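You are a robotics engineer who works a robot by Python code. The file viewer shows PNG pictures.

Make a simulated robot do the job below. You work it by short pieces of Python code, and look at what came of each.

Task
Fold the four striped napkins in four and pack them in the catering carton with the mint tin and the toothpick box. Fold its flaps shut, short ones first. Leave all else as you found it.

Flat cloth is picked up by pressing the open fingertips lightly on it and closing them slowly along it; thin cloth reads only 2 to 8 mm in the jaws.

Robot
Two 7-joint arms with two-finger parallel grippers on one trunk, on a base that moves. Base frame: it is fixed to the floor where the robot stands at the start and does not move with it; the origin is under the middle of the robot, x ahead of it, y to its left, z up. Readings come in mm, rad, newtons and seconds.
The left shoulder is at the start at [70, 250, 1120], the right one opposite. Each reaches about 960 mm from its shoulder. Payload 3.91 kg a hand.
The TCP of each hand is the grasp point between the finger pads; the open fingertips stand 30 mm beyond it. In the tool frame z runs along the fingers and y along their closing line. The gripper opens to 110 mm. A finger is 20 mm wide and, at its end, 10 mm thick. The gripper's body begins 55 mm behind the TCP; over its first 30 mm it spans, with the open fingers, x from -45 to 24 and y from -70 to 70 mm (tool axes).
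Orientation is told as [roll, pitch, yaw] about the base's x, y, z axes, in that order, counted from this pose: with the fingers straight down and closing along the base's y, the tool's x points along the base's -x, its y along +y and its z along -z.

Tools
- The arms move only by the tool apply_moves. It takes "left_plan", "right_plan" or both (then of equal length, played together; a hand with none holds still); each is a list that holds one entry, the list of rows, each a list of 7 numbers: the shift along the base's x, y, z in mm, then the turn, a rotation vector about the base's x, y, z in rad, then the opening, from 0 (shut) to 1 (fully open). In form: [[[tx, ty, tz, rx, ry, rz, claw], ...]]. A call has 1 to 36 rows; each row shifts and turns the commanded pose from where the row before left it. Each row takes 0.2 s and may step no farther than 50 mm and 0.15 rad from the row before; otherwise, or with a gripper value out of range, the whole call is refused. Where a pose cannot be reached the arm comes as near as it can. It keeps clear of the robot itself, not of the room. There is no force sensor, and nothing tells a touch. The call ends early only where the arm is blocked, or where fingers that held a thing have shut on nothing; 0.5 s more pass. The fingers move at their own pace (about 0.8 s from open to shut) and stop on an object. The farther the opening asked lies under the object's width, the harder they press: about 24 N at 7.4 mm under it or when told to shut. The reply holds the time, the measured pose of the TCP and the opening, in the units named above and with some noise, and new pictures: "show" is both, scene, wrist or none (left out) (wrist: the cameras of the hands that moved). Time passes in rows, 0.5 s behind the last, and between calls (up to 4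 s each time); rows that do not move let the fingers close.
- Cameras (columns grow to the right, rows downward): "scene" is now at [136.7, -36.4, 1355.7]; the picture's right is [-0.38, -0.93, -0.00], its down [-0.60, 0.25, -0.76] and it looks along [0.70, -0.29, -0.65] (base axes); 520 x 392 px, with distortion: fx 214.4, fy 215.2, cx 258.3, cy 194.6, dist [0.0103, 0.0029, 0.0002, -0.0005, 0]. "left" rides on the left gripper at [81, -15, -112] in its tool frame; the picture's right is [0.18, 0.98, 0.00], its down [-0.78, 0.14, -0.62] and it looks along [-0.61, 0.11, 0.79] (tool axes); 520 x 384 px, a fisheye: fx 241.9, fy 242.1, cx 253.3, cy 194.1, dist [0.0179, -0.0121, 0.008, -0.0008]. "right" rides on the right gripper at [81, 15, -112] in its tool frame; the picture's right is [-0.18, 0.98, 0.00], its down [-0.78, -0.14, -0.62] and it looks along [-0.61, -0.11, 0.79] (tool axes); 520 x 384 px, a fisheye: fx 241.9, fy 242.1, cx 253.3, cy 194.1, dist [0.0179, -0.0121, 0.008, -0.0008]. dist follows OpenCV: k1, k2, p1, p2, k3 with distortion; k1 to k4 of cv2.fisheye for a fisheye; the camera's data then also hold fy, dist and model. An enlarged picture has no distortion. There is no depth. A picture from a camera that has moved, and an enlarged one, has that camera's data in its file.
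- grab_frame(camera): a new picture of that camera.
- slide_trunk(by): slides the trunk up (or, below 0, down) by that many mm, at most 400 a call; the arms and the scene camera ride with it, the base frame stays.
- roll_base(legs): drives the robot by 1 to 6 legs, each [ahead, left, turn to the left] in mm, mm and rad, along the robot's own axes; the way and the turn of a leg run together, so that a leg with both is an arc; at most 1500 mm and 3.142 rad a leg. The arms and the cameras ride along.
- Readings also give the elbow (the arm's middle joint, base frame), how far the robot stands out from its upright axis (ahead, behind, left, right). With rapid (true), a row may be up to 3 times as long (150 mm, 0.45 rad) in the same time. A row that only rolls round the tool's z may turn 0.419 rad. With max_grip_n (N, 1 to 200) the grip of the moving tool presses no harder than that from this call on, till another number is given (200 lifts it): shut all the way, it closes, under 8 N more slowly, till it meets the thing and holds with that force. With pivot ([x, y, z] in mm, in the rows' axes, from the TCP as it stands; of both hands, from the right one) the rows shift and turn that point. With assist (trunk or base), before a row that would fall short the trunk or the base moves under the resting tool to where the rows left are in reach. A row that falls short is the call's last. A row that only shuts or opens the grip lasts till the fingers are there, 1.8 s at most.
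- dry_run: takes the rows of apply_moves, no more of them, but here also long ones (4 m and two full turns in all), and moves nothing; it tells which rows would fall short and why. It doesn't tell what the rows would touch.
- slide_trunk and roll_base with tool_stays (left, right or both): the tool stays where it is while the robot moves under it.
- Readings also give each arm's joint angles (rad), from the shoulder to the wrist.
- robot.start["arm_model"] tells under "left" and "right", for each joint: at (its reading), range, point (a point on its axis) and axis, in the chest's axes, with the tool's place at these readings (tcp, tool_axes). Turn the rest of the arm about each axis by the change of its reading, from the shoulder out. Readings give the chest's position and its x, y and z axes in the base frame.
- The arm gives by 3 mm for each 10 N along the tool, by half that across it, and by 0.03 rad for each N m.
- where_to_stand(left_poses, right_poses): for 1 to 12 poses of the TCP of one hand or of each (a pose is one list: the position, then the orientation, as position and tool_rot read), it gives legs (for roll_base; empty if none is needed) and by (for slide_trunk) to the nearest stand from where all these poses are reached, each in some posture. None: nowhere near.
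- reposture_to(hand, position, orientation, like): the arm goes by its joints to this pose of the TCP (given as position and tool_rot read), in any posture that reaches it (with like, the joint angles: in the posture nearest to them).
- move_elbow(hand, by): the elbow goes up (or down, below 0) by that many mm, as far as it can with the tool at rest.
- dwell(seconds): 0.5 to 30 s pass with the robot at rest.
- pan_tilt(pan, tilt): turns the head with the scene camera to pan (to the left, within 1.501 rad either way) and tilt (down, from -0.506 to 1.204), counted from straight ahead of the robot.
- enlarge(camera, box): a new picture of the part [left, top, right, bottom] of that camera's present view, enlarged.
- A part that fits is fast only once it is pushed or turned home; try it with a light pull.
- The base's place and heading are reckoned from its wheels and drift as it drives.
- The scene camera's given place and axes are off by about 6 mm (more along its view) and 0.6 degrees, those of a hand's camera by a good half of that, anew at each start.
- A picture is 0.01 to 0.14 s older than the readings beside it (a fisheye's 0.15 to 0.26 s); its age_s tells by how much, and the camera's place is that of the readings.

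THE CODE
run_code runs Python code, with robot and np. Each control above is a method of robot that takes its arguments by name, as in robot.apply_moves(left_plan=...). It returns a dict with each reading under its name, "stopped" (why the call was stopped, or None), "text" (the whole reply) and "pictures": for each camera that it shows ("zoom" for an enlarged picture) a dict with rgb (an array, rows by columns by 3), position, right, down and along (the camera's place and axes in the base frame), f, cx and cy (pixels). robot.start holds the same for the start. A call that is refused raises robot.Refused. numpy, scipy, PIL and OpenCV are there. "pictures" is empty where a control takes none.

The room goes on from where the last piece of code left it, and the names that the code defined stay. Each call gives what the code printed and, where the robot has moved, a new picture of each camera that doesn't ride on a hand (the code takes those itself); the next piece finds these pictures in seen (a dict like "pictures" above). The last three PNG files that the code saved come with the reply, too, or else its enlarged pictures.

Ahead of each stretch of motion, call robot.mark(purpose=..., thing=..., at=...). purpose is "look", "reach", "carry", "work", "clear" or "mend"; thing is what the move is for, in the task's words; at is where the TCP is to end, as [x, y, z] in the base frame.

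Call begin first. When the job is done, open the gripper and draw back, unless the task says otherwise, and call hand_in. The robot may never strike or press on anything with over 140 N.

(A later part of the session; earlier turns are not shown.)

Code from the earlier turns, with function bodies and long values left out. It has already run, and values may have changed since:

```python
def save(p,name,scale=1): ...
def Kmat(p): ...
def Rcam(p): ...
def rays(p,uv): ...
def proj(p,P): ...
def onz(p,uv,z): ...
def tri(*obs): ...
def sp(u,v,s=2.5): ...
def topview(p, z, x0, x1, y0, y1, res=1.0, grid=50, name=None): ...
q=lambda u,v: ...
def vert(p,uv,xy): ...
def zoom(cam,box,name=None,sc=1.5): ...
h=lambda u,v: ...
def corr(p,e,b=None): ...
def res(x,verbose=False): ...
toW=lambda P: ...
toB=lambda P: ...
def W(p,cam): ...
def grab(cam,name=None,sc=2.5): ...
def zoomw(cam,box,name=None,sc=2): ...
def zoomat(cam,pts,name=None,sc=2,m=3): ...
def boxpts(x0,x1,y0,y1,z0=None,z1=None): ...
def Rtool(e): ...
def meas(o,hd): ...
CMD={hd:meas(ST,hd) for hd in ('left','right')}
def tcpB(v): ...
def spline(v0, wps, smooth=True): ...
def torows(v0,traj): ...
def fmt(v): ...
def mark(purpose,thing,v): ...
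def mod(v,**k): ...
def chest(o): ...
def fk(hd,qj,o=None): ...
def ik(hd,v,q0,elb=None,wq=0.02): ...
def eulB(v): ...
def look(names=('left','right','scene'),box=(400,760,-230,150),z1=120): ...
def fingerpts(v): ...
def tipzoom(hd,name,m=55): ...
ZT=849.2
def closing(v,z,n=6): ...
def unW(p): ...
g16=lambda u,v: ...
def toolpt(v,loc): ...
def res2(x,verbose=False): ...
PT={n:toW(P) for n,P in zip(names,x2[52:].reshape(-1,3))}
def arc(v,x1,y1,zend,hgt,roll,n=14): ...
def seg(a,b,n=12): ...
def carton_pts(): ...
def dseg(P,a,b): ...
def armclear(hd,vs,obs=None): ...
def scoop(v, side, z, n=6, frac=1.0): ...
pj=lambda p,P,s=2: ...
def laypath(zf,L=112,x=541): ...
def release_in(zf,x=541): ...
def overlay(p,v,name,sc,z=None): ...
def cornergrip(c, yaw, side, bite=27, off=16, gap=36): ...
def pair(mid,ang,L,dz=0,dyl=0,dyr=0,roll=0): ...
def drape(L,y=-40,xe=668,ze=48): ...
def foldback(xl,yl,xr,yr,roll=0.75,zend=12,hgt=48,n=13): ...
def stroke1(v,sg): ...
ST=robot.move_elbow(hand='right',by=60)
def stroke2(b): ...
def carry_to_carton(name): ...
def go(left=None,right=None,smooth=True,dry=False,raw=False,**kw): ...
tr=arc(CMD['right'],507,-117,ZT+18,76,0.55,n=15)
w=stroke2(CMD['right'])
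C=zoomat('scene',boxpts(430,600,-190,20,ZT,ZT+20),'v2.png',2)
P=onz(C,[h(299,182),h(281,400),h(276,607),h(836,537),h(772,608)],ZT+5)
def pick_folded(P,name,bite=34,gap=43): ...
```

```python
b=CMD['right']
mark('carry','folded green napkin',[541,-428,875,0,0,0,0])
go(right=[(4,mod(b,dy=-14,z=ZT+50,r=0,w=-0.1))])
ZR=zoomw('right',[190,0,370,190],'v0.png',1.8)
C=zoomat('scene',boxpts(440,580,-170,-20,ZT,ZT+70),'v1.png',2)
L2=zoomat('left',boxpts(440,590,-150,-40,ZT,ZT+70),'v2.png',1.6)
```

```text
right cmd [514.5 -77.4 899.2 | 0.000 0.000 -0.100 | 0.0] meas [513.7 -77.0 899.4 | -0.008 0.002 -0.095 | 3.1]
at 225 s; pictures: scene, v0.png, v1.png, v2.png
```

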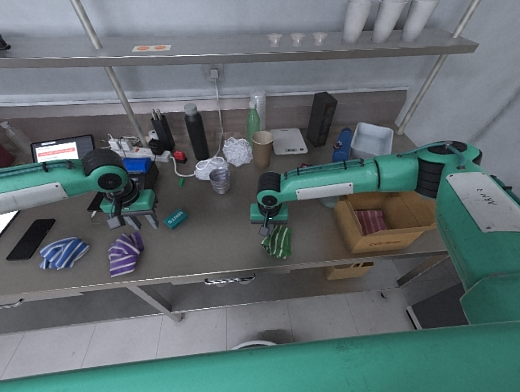

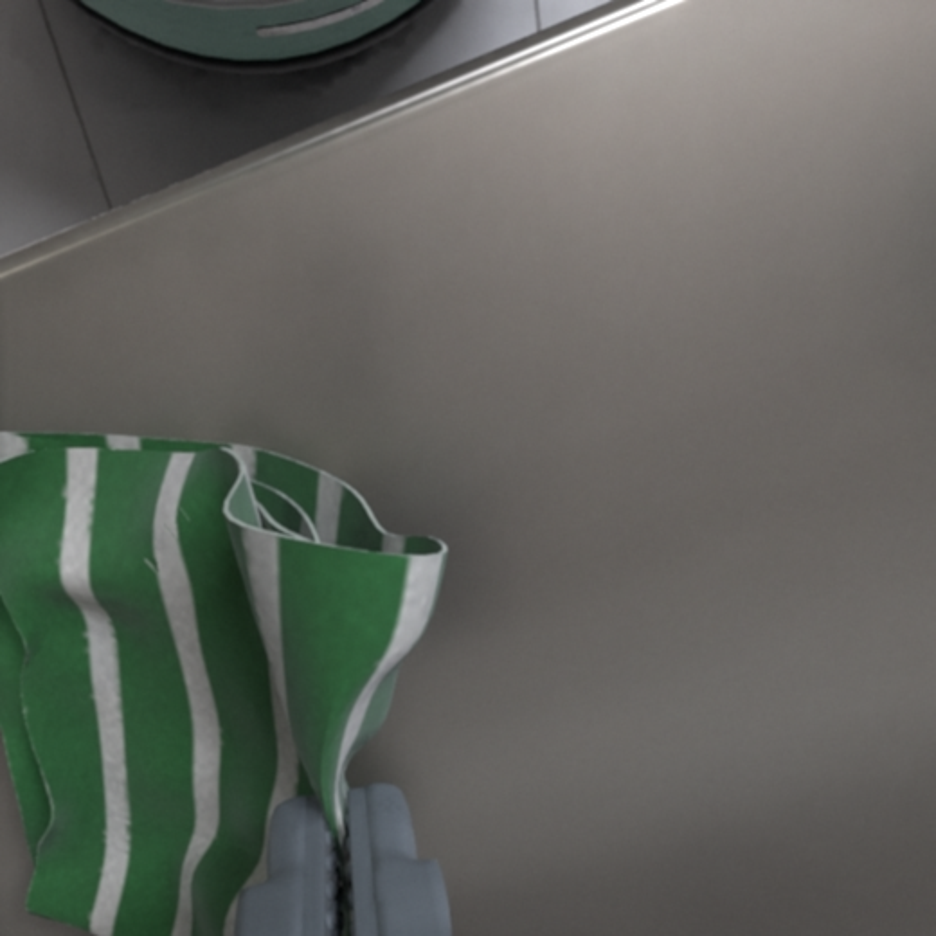

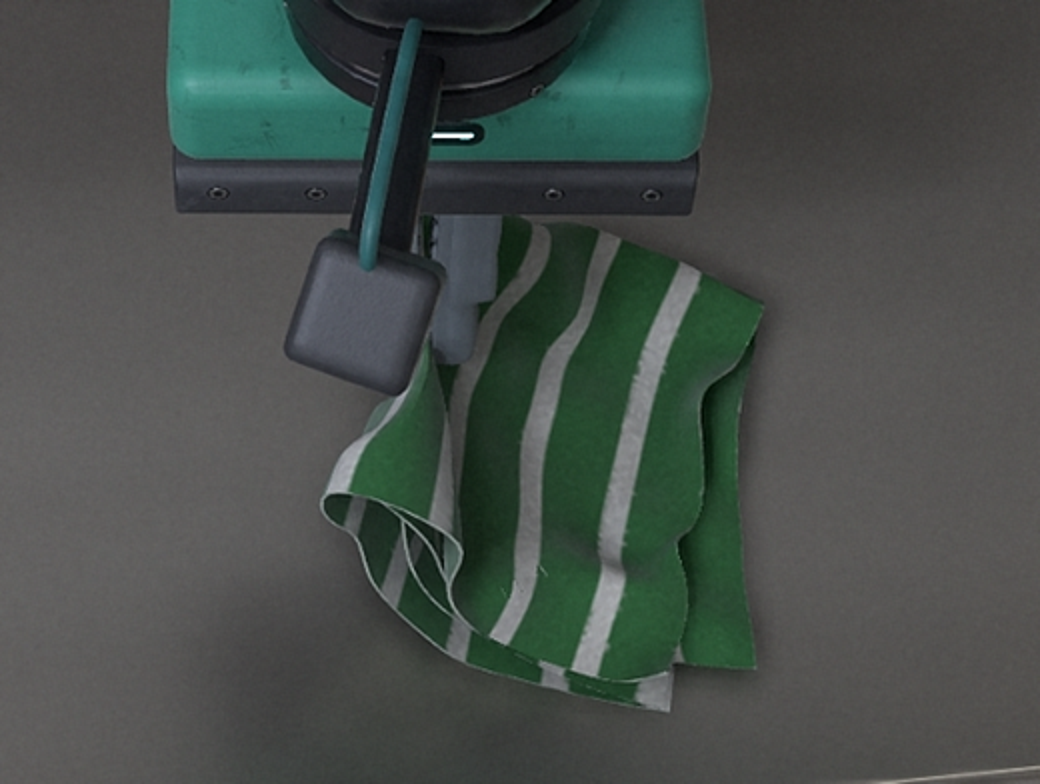

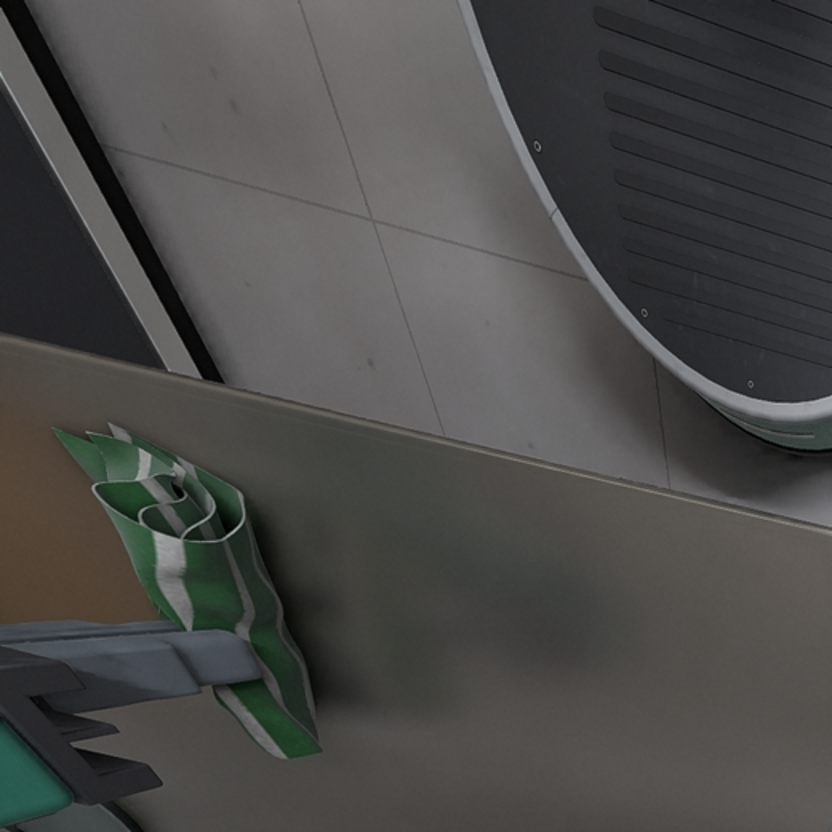

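```python
def carry2():
    b=CMD['right']; dy=b[1]+77
    return go(right=[(3,mod(b,dy=-22,z=ZT+125,w=b[5]/2)),(4+int(dy//100),[524,-175+dy*0.6,1095,0,0,0,0]),(3+int(dy//100),[530,-290,1142,0,0,0,0]),(3,[536,-400,1138,0,0,0,0]),(4,[541,-492,1095,-0.08,0.02,0,0.])])
carry2()
ZR=grab('right','v0.png',2); 
C=zoomat('scene',boxpts(420,640,-580,-330,ZT+50,1150),'v2.png',2)
```

```text
right cmd [541.0 -492.0 1095.0 | -0.080 0.020 0.000 | 0.0] meas [540.4 -492.1 1096.1 | -0.084 0.017 0.002 | 3.1]
at 230 s; pictures: scene, v0.png, v2.png
```

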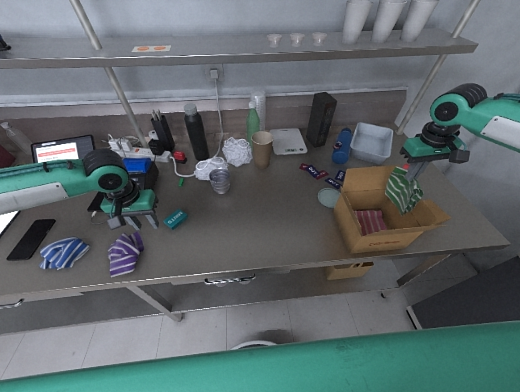

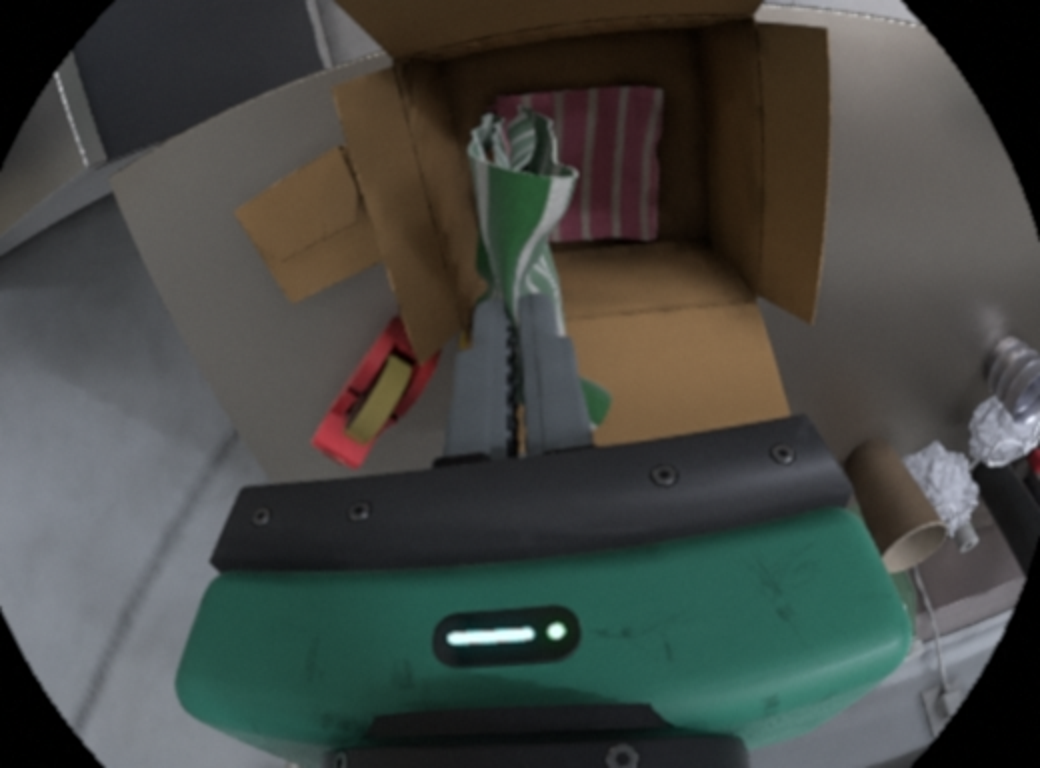

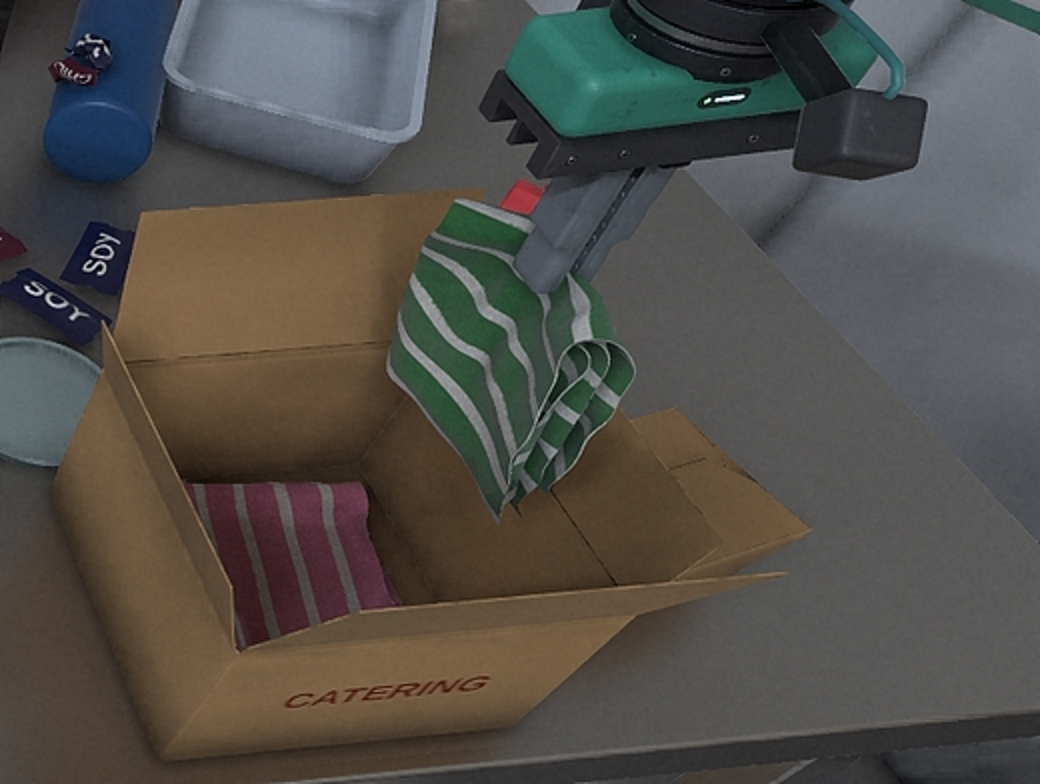

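```python
w=laypath(861,L=108); w[0]=(4,w[0][1])
go(right=w)
ZR=grab('right','v0.png',2); 
C=zoomat('scene',boxpts(420,640,-580,-330,ZT+50,1050),'v2.png',2)
```

```text
right cmd [541.0 -428.0 875.0 | 0.100 0.040 0.000 | 0.0] meas [539.6 -427.4 875.7 | 0.092 0.040 0.003 | 3.1]
at 234 s; pictures: scene, v0.png, v2.png
```

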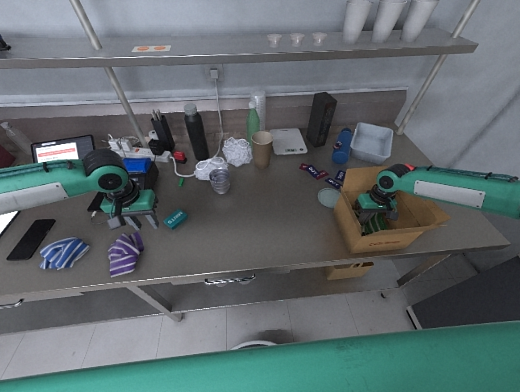

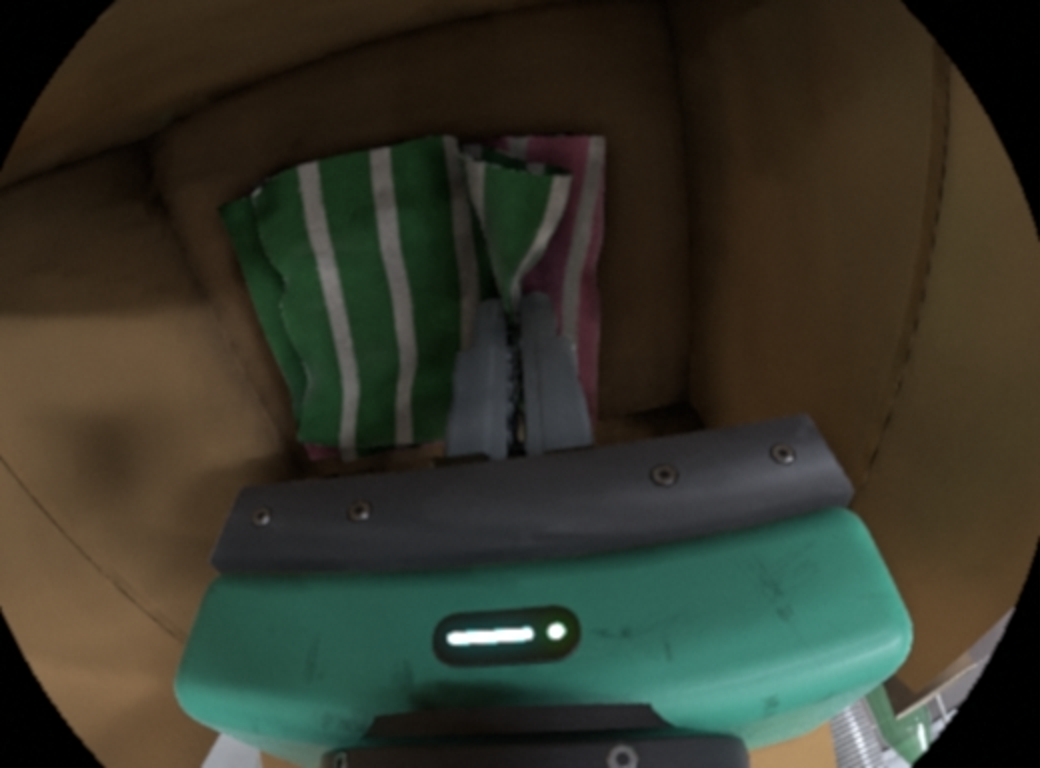

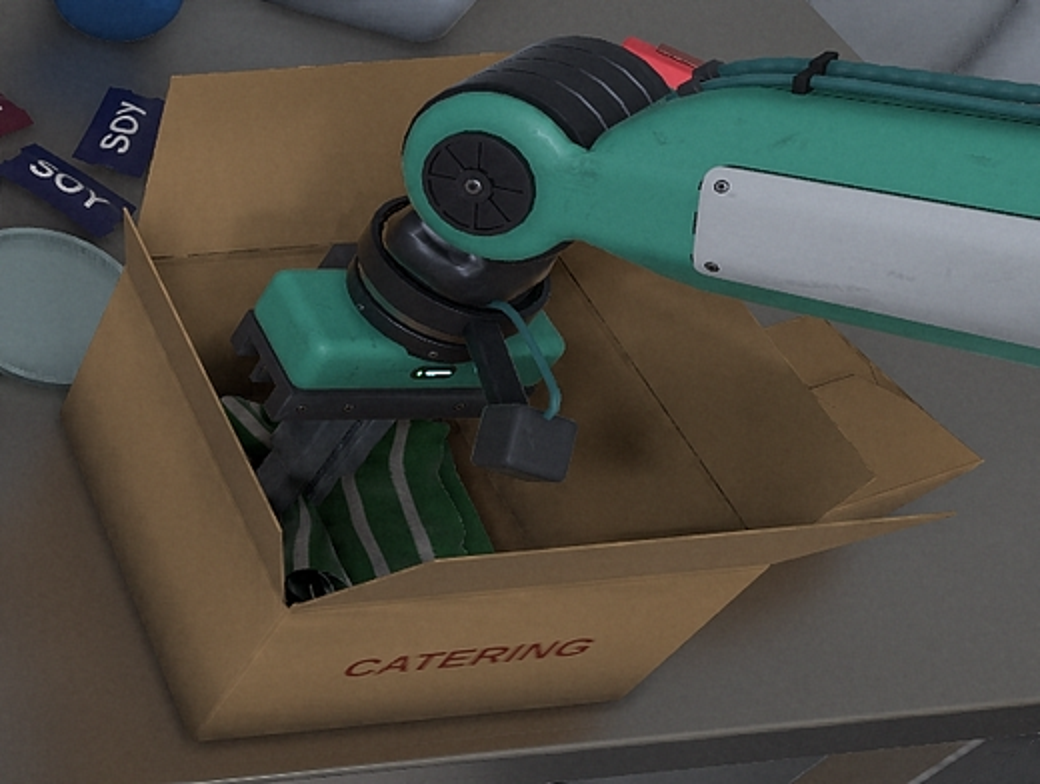

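```python
mark('clear','folded green napkin',[545,-425,1061,0,0,0,0])
go(right=release_in(861))
ZR=zoomat('right',boxpts(440,612,-550,-355,ZT+10),'v0.png',1.8)
C=zoomat('scene',boxpts(420,640,-580,-330,ZT+50,1050),'v1.png',2)
Cref=C
G3=zoomat('scene',boxpts(430,610,360,490,ZT,ZT+50))
G4=zoomat('left',boxpts(430,610,360,490,ZT,ZT+50),'v2.png',2)
```

```text
right cmd [545.0 -425.0 1061.0 | 0.050 0.000 0.000 | 34.0] meas [544.3 -424.6 1061.4 | 0.047 -0.002 0.003 | 34.0]
at 237 s; pictures: scene, v0.png, v1.png, v2.png
```

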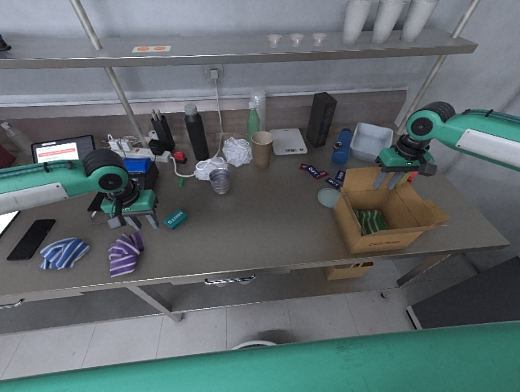

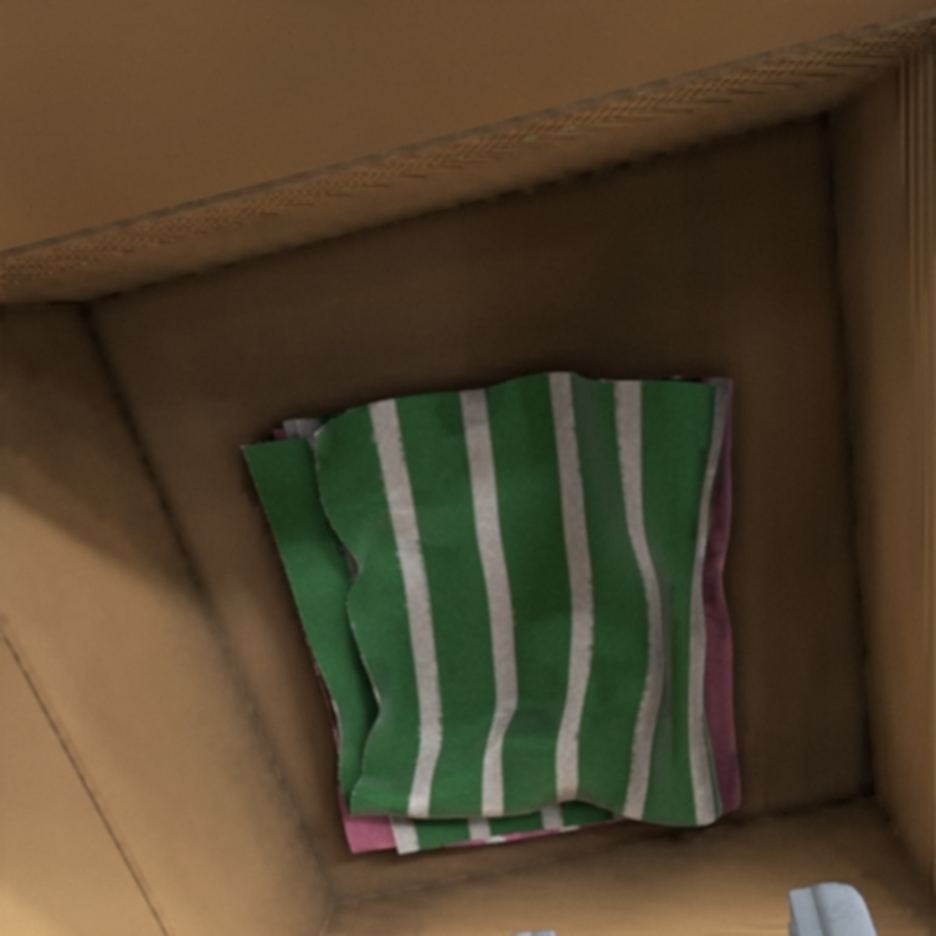

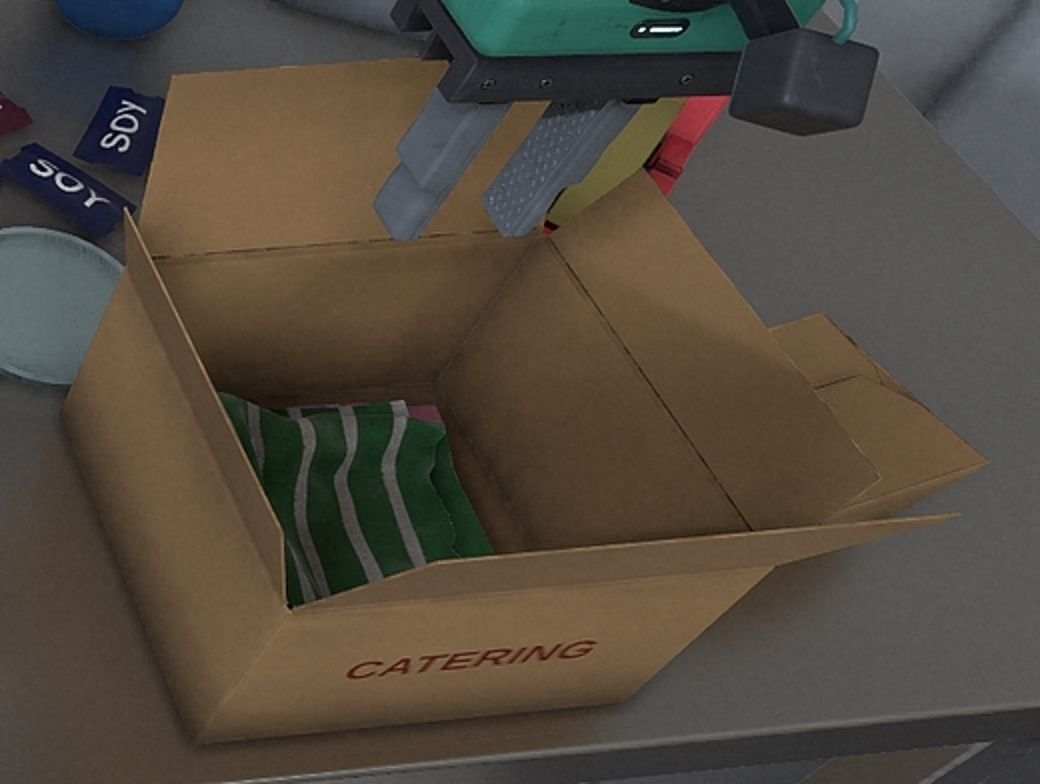

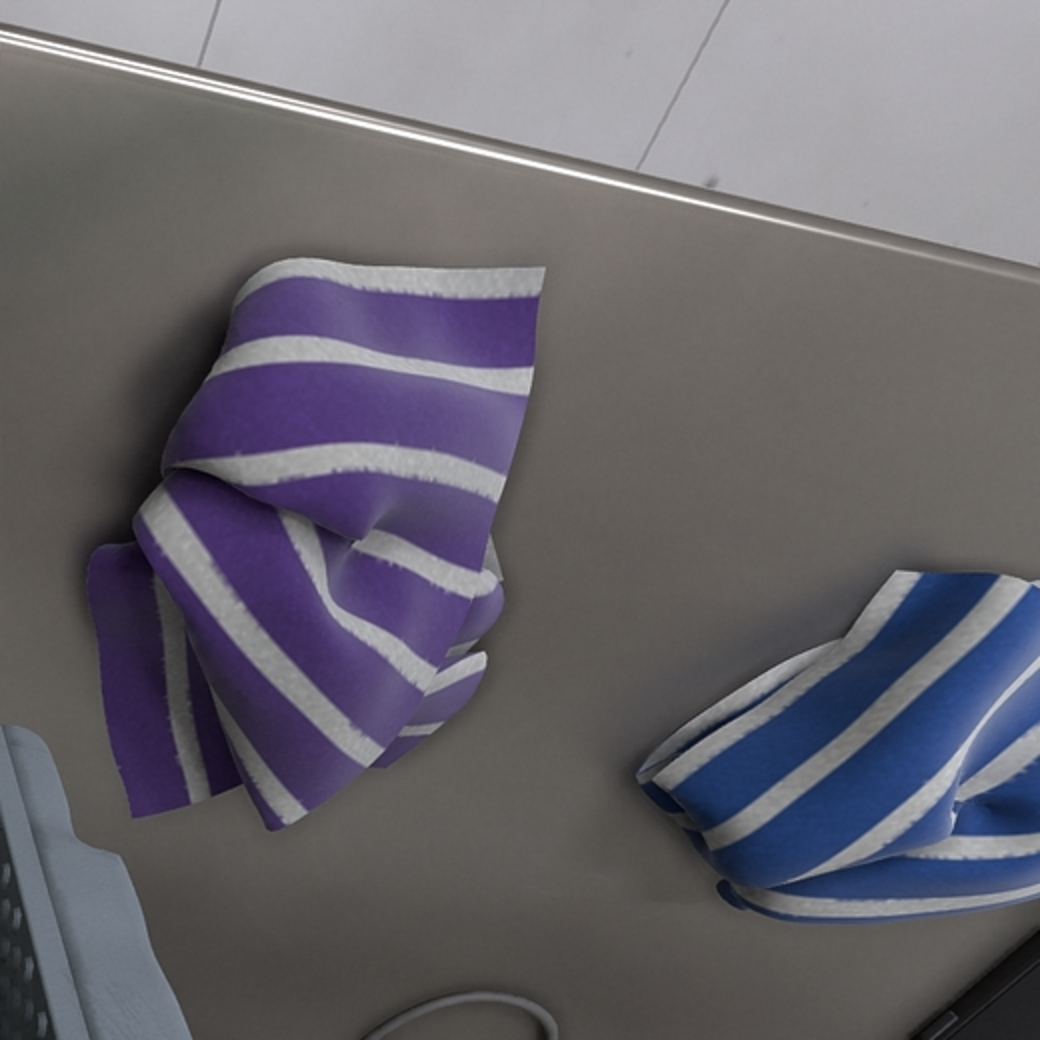

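```python
Pw=tri((G3,h(444,736)),(G4,h(546,267)))[0]; Pc=tri((G3,h(769,184)),(G4,h(132,818)))[0]; print(Pw,Pc); save(G3,'v2.png',2)
mark('reach','purple striped napkin',[450,420,ZT,0,0,0,0])
def roll(legs,**k):
    global ST
    m0={hd:meas(ST,hd) for hd in CMD}
    o=robot.roll_base(legs=legs,**k); ST=o
    for hd in CMD:
        m=meas(o,hd); d=m-m0[hd]; d[6]=0; CMD[hd]=CMD[hd]+d; print(hd,fmt(CMD[hd]),fmt(m))
    print(o['robot x, y, heading'],toW([*o['robot x, y, heading'][:2],0]),o['stopped'])
roll([[0,260,0]])
G5=zoomat('left',boxpts(430,610,360,490,ZT,ZT+50),'v0.png',2)
B1=zoomat('left',boxpts(450,600,530,720,ZT,ZT+50),'v1.png',2)
```

```text
[428.  440.1 842.8] [585.4 388.7 862.2]
left [500.8 531.5 1011.1 | 0.002 0.000 -0.004 | 38.0] [500.1 531.8 1012.0 | -0.002 -0.002 -0.001 | 38.2]
right [543.9 -169.1 1060.0 | 0.052 0.002 -0.002 | 34.0] [543.2 -168.7 1060.4 | 0.049 0.000 0.001 | 34.0]
[58.1, -73.5, 0.121] [  2.3 260.1   0. ] None
at 239 s; pictures: scene, v2.png, v0.png, v1.png
```

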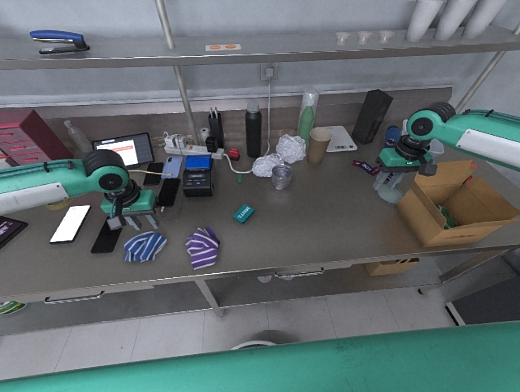

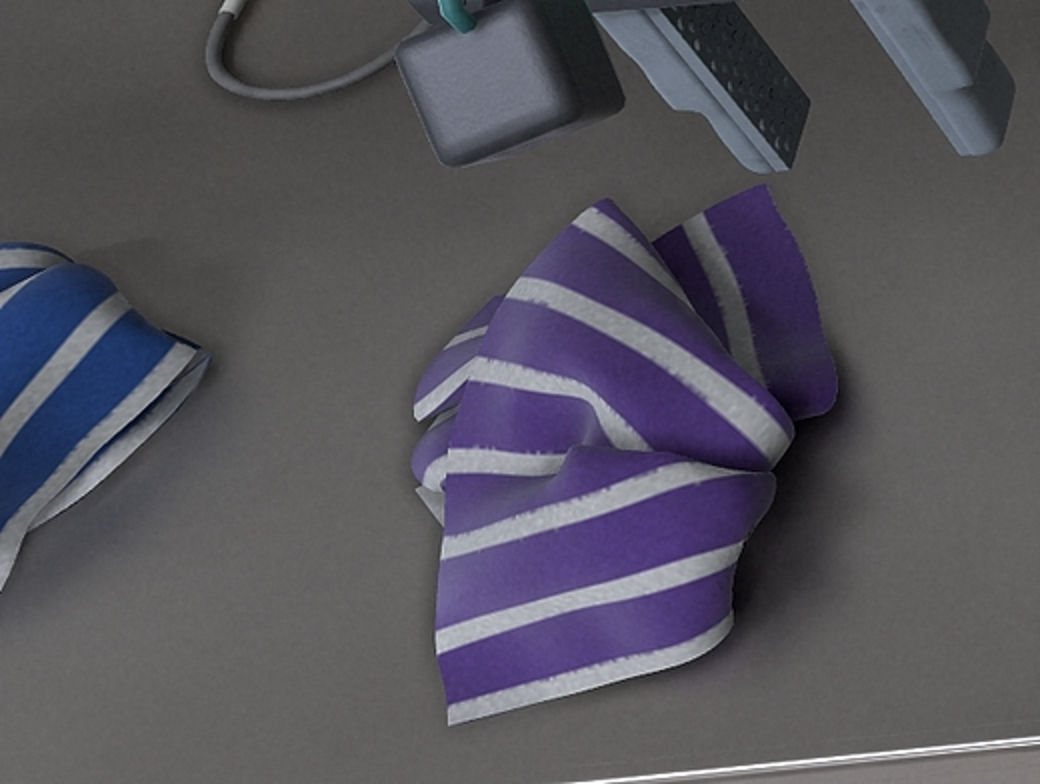

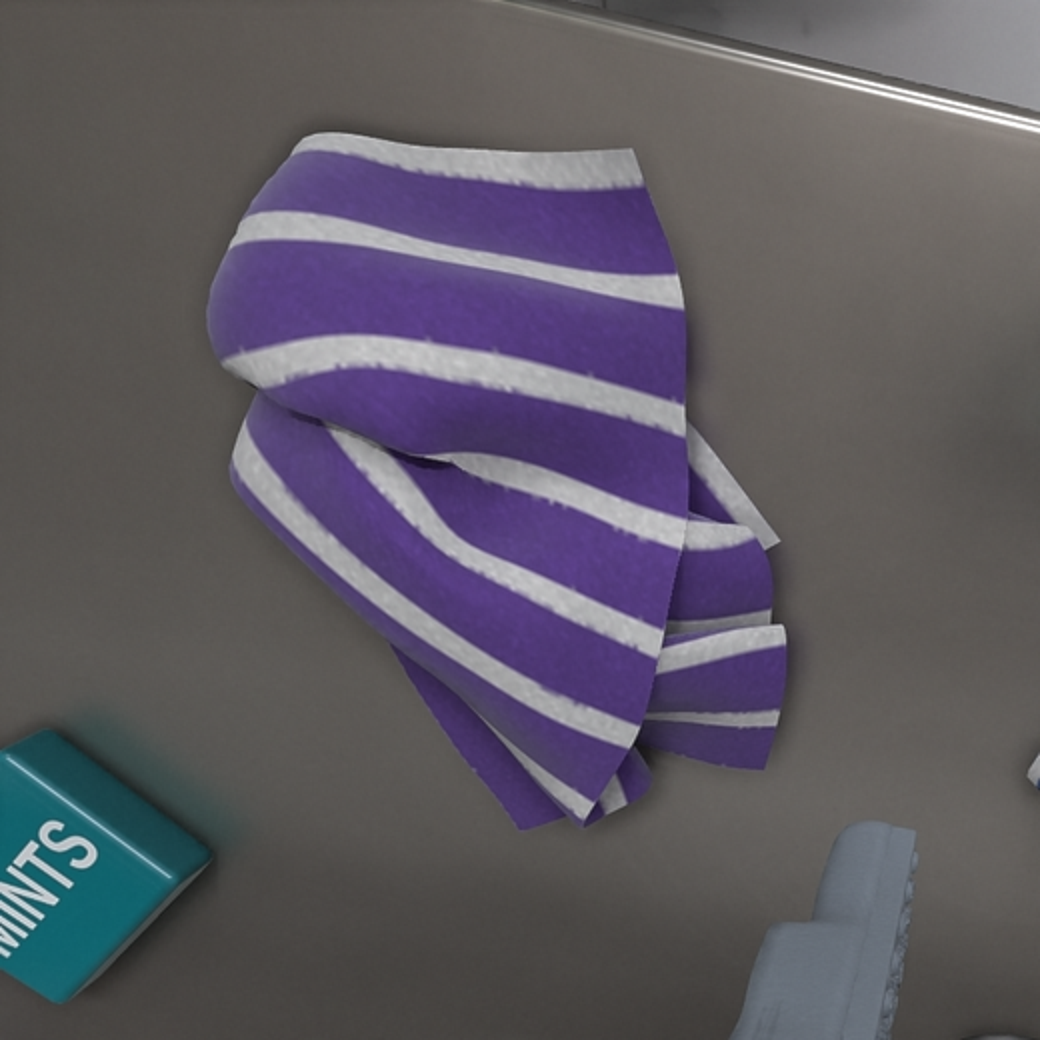

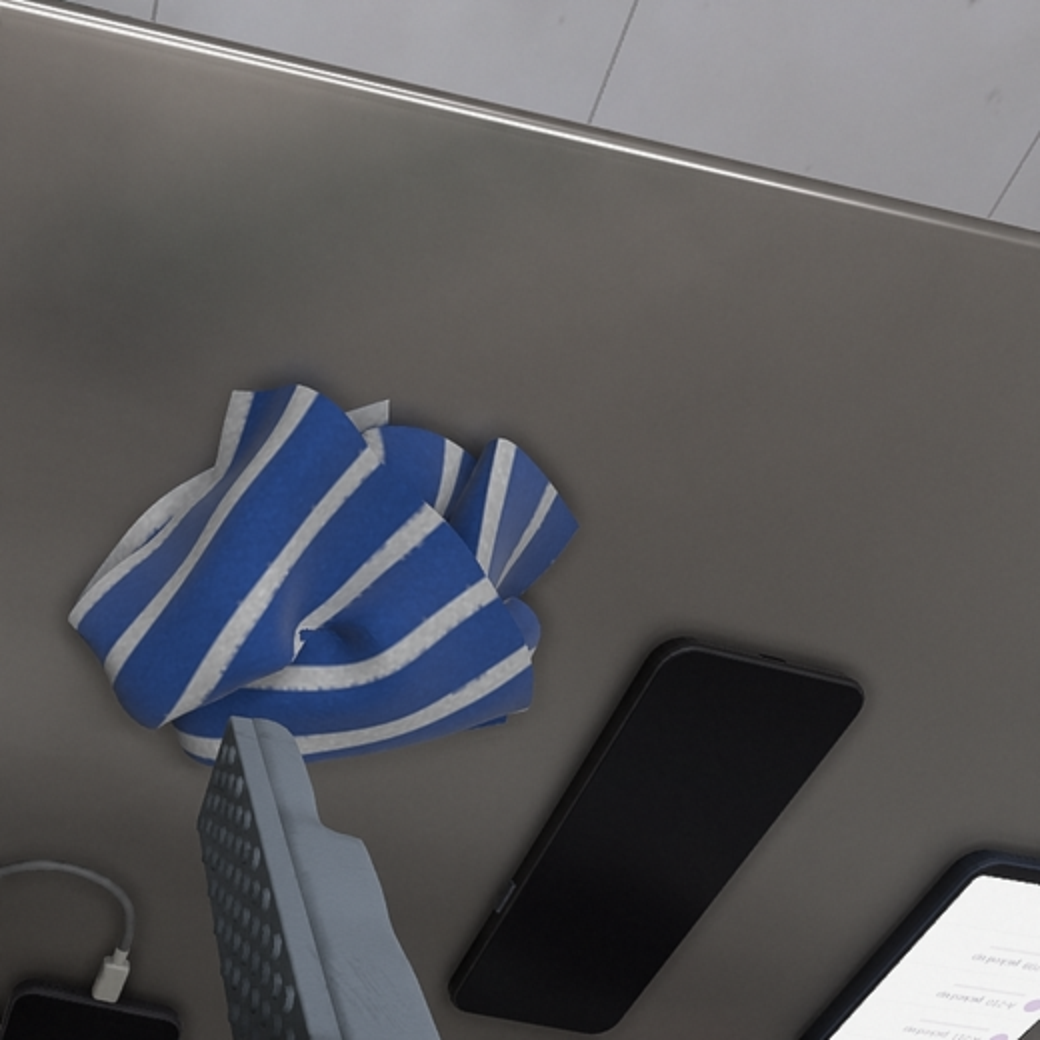

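```python
G6=zoomat('scene',boxpts(430,610,360,490,ZT,ZT+50),'v0.png',2)
C=zoomat('scene',boxpts(400,660,-580,-330,ZT,1060),'v1.png',2)
for k in ('fNl','fNr','fLn','fLf','fFl','rA','rC','bA','bC'): print(k,pj(C,[PT[k]]))
G7=zoomat('right',boxpts(430,610,360,490,ZT,ZT+50),'v2.png',1.5)
```

```text
fNl [[697. 515.]]
fNr [[1144.  473.]]
fLn [[500. 494.]]
fLf [[273. 212.]]
fFl [[316.  91.]]
rA [[475. 564.]]
rC [[897. 525.]]
bA [[327. 691.]]
bC [[700. 654.]]
at 239 s; pictures: v0.png, v1.png, v2.png
```

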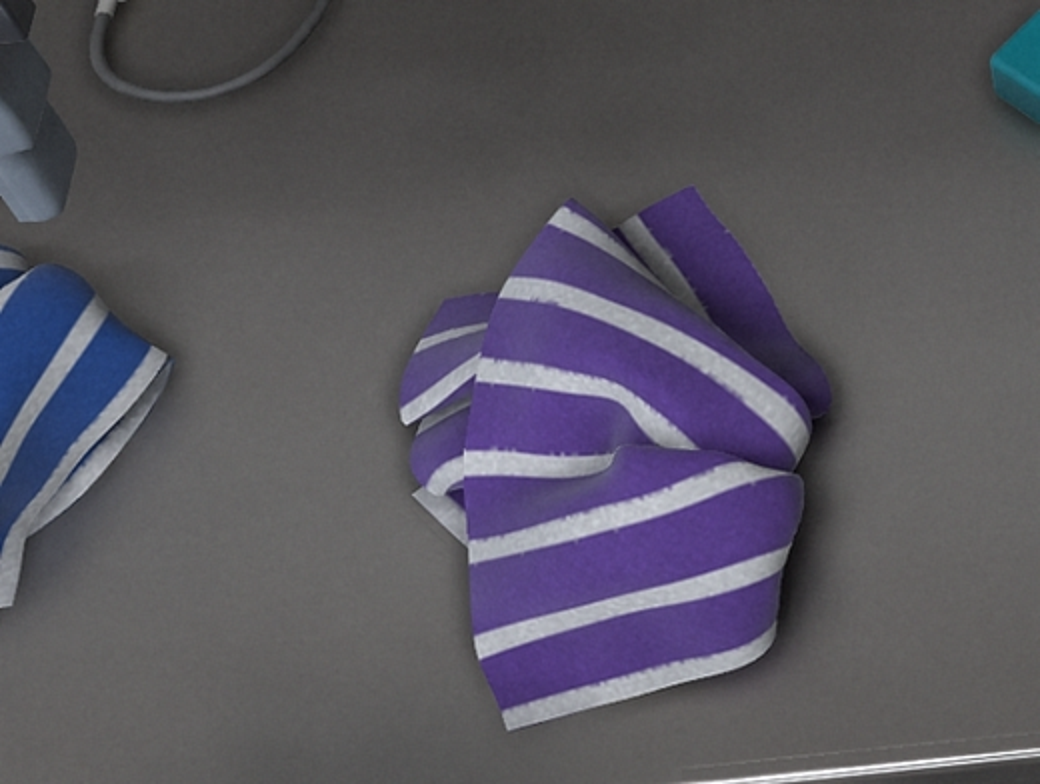

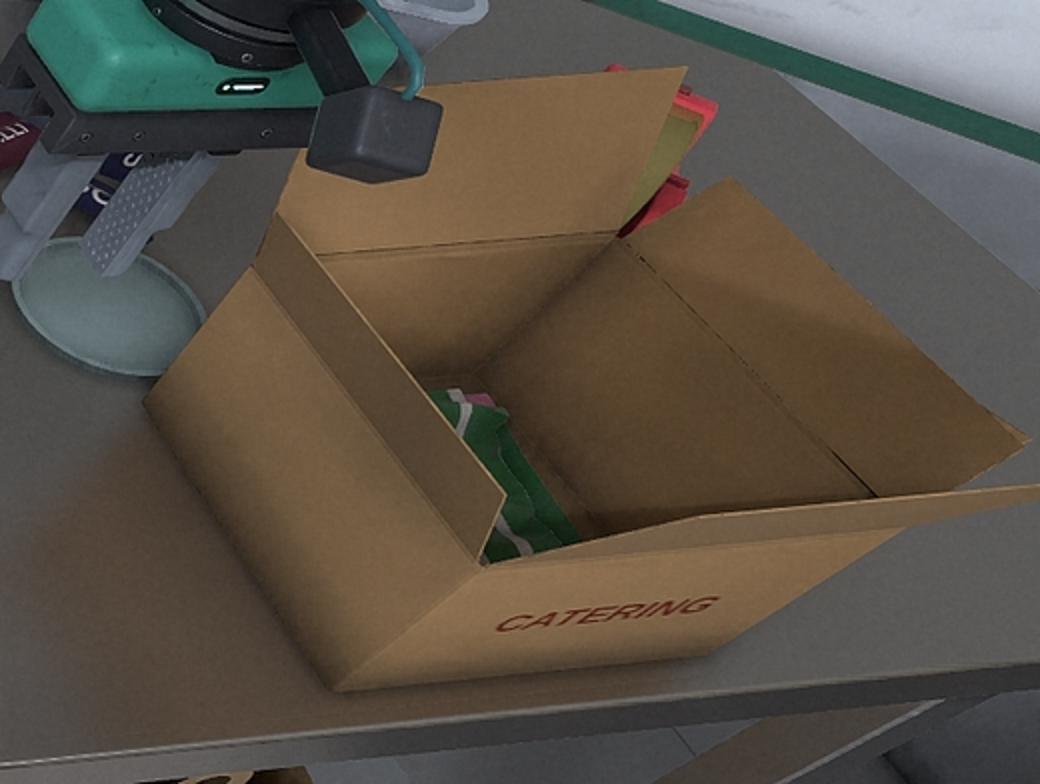

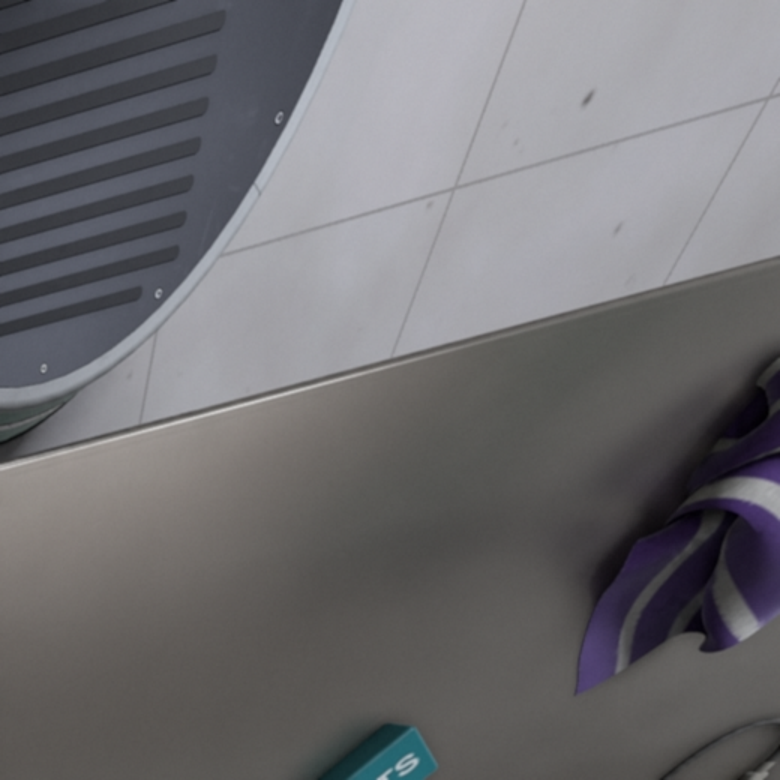

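```python
for n,a,b in (('white',(507,731),(633,148)),('s2',(476,646),(682,291)),('s3',(468,552),(686,421)),('s4',(464,463),(685,535)),('s7',(557,217),(589,812)),('col',(694,186),(520,829)),('W2',(412,494),(779,544)),('G2',(445,299),(766,770)),('whiteedge',(740,669),(330,132))):
    print(n,tri((G6,h(*a)),(G5,h(*b))))
print(tri((G6,h(694,186)),(G7,q(577,695))),tri((G6,h(628,220)),(G7,q(622,670))))
topview(G6,ZT+8,420,620,340,520,4.5,20,'v0.png')
```

```text
white (array([426.3, 431.4, 856. ]), [1.1, 1.1])
s2 (array([448.9, 441.4, 858.6]), [0.8, 0.8])
s3 (array([472.1, 444.1, 866.8]), [0.9, 0.9])
s4 (array([493.9, 445.6, 875.4]), [0.7, 0.7])
s7 (array([561.3, 423.8, 888.9]), [0.5, 0.5])
col (array([588.1, 392.2, 857.1]), [0.2, 0.2])
W2 (array([496. , 464. , 857.3]), [1.3, 1.3])
G2 (array([556. , 462.2, 857.8]), [0.3, 0.3])
whiteedge (array([435.4, 371.4, 859. ]), [0.4, 0.4])
(array([593.4, 394. , 848. ]), [0.7, 0.7]) (array([582.7, 413. , 848.3]), [0.9, 0.9])
at 239 s; pictures: v0.png
```

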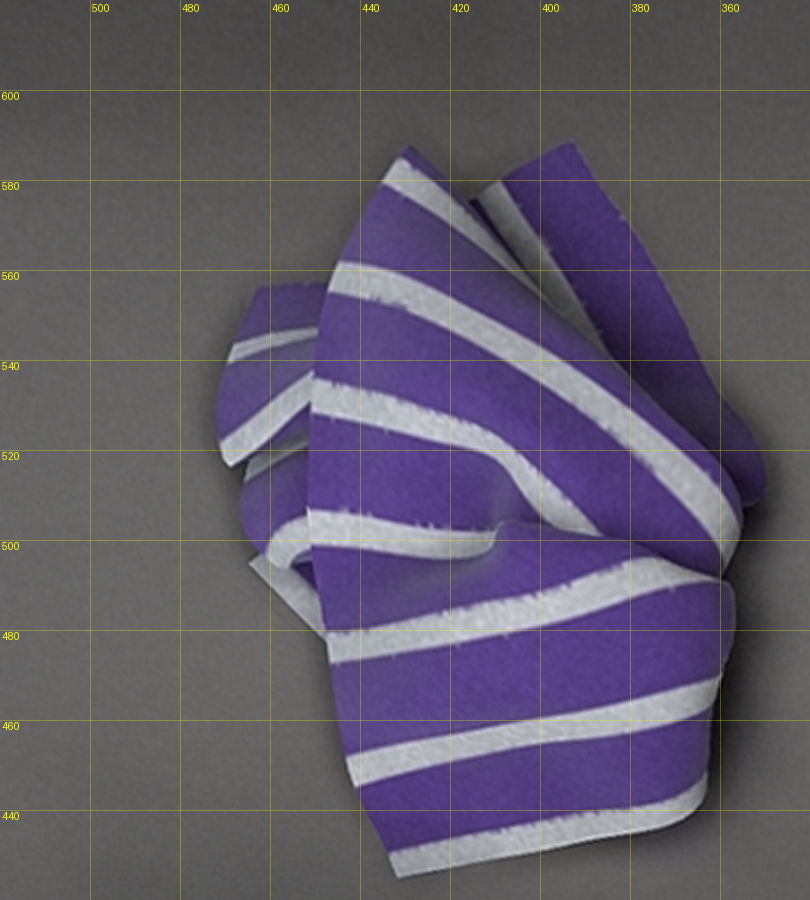

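```python
gL=cornergrip([427,433],0.22,+1,bite=27,off=13,gap=38); gL[2]=ZT-2.5; gL[3]=-0.035; print(fmt(gL))
mark('reach','purple striped napkin, white corner',gL)
go(left=[(9,mod(gL,z=ZT+75,dy=18,r=0)),(5,mod(gL,z=ZT+35,r=0))],right=[(7,[560,40,1040,0,0,0.85,36]),(7,[575,255,985,0,0,1.65,38])])
ZL=tipzoom('left','v0.png',90); overlay(ZL,gL,'v0.png',1.8,ZT+4)
```

```text
[441.4 428.0 846.7 | -0.035 0.000 0.220 | 38.0]
left cmd [441.4 428.0 884.2 | 0.000 0.000 0.220 | 38.0] meas [440.7 432.1 884.7 | -0.007 0.000 0.224 | 38.2]
right cmd [575.0 255.0 985.0 | 0.000 0.000 1.650 | 38.0] meas [574.2 257.9 986.4 | -0.003 0.002 1.650 | 37.1]
at 243 s; pictures: scene, v0.png
```

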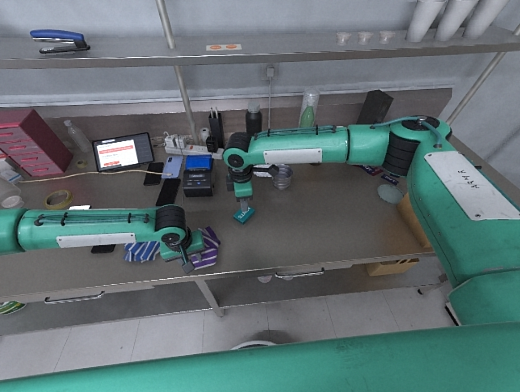

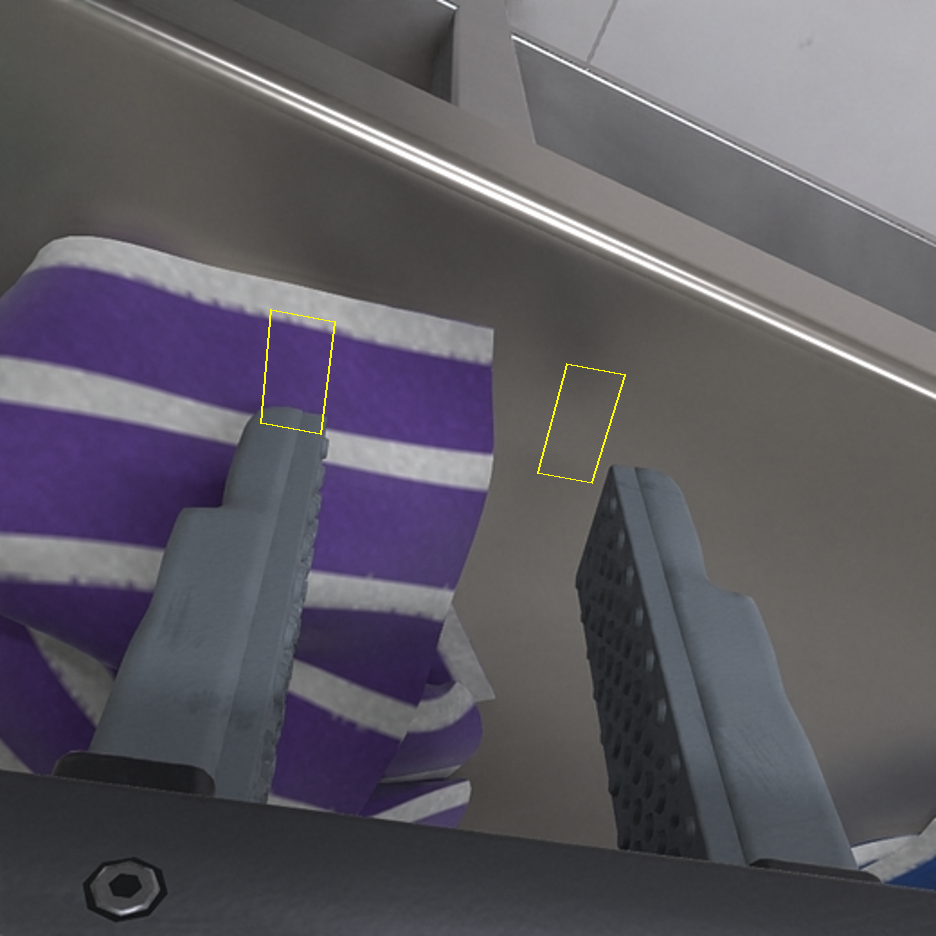

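```python
def sync(*hds):
    for hd in hds or CMD:
        m=meas(ST,hd); CMD[hd][:2]=m[:2]
sync()
go(left=[(2,mod(gL,z=ZT+10)),(2,gL)])
ZL=tipzoom('left','v0.png',70)
```

```text
left cmd [441.4 428.0 846.7 | -0.035 0.000 0.220 | 38.0] meas [441.9 427.7 849.6 | -0.038 -0.004 0.225 | 38.2]
at 244 s; pictures: scene, v0.png
```

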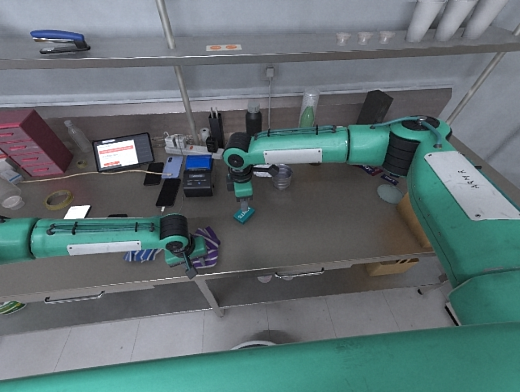

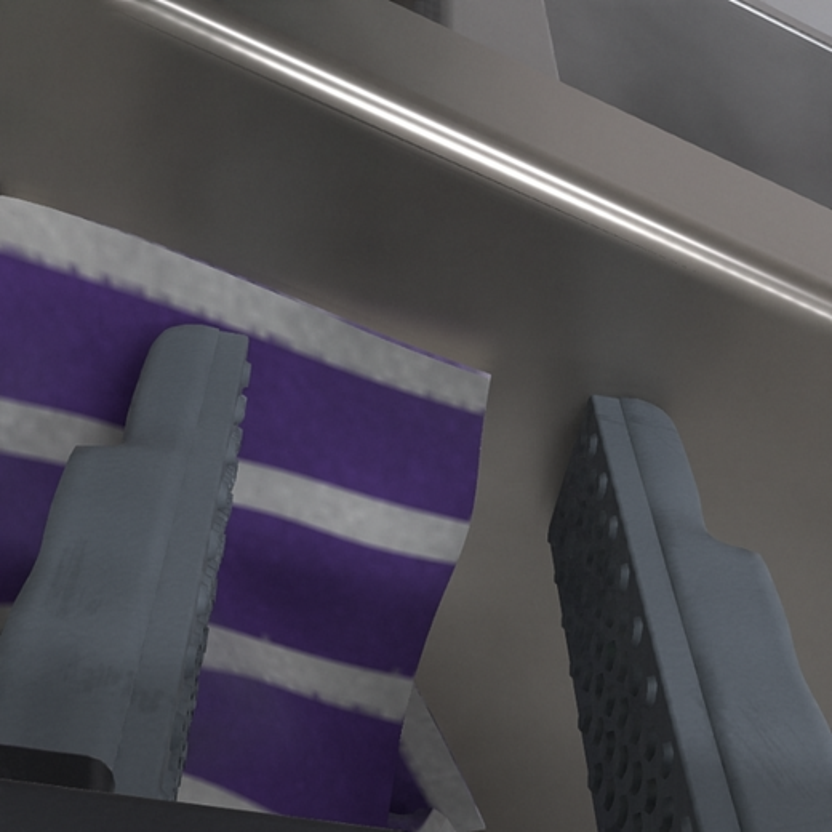

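```python
go(left=scoop(gL,+1,gL[2],frac=0.7),raw=True)
ZL=tipzoom('left','v0.png',70)
if ST['left_finger_gap']>1:
    a=CMD['left']; hr=np.array([583,372,ZT+75,0,0,2.06,38])
    mark('work','purple striped napkin, draw its edge out',[405,465,ZT+55,0,0,0,0])
    go(left=[(3,mod(a,dx=-6,dy=6,z=ZT+32,r=0)),(5,[405,465,ZT+55,0,0,0.05,0])],right=[(8,hr)])
    G1=zoomat('scene',boxpts(420,620,340,500,ZT,ZT+40),'v1.png',2)
    G2=tipzoom('right','v2.png',110)
```

```text
left cmd [444.0 416.4 846.7 | -0.035 0.000 0.220 | 0.0] meas [444.4 415.7 849.8 | -0.038 -0.004 0.221 | 2.0]
left cmd [405.0 465.0 904.2 | 0.000 0.000 0.050 | 0.0] meas [404.8 464.3 903.8 | -0.002 0.000 0.053 | 2.0]
right cmd [583.0 372.0 924.2 | 0.000 0.000 2.060 | 38.0] meas [583.3 372.4 925.6 | 0.002 0.000 2.062 | 37.1]
at 248 s; pictures: scene, v0.png, v1.png, v2.png
```

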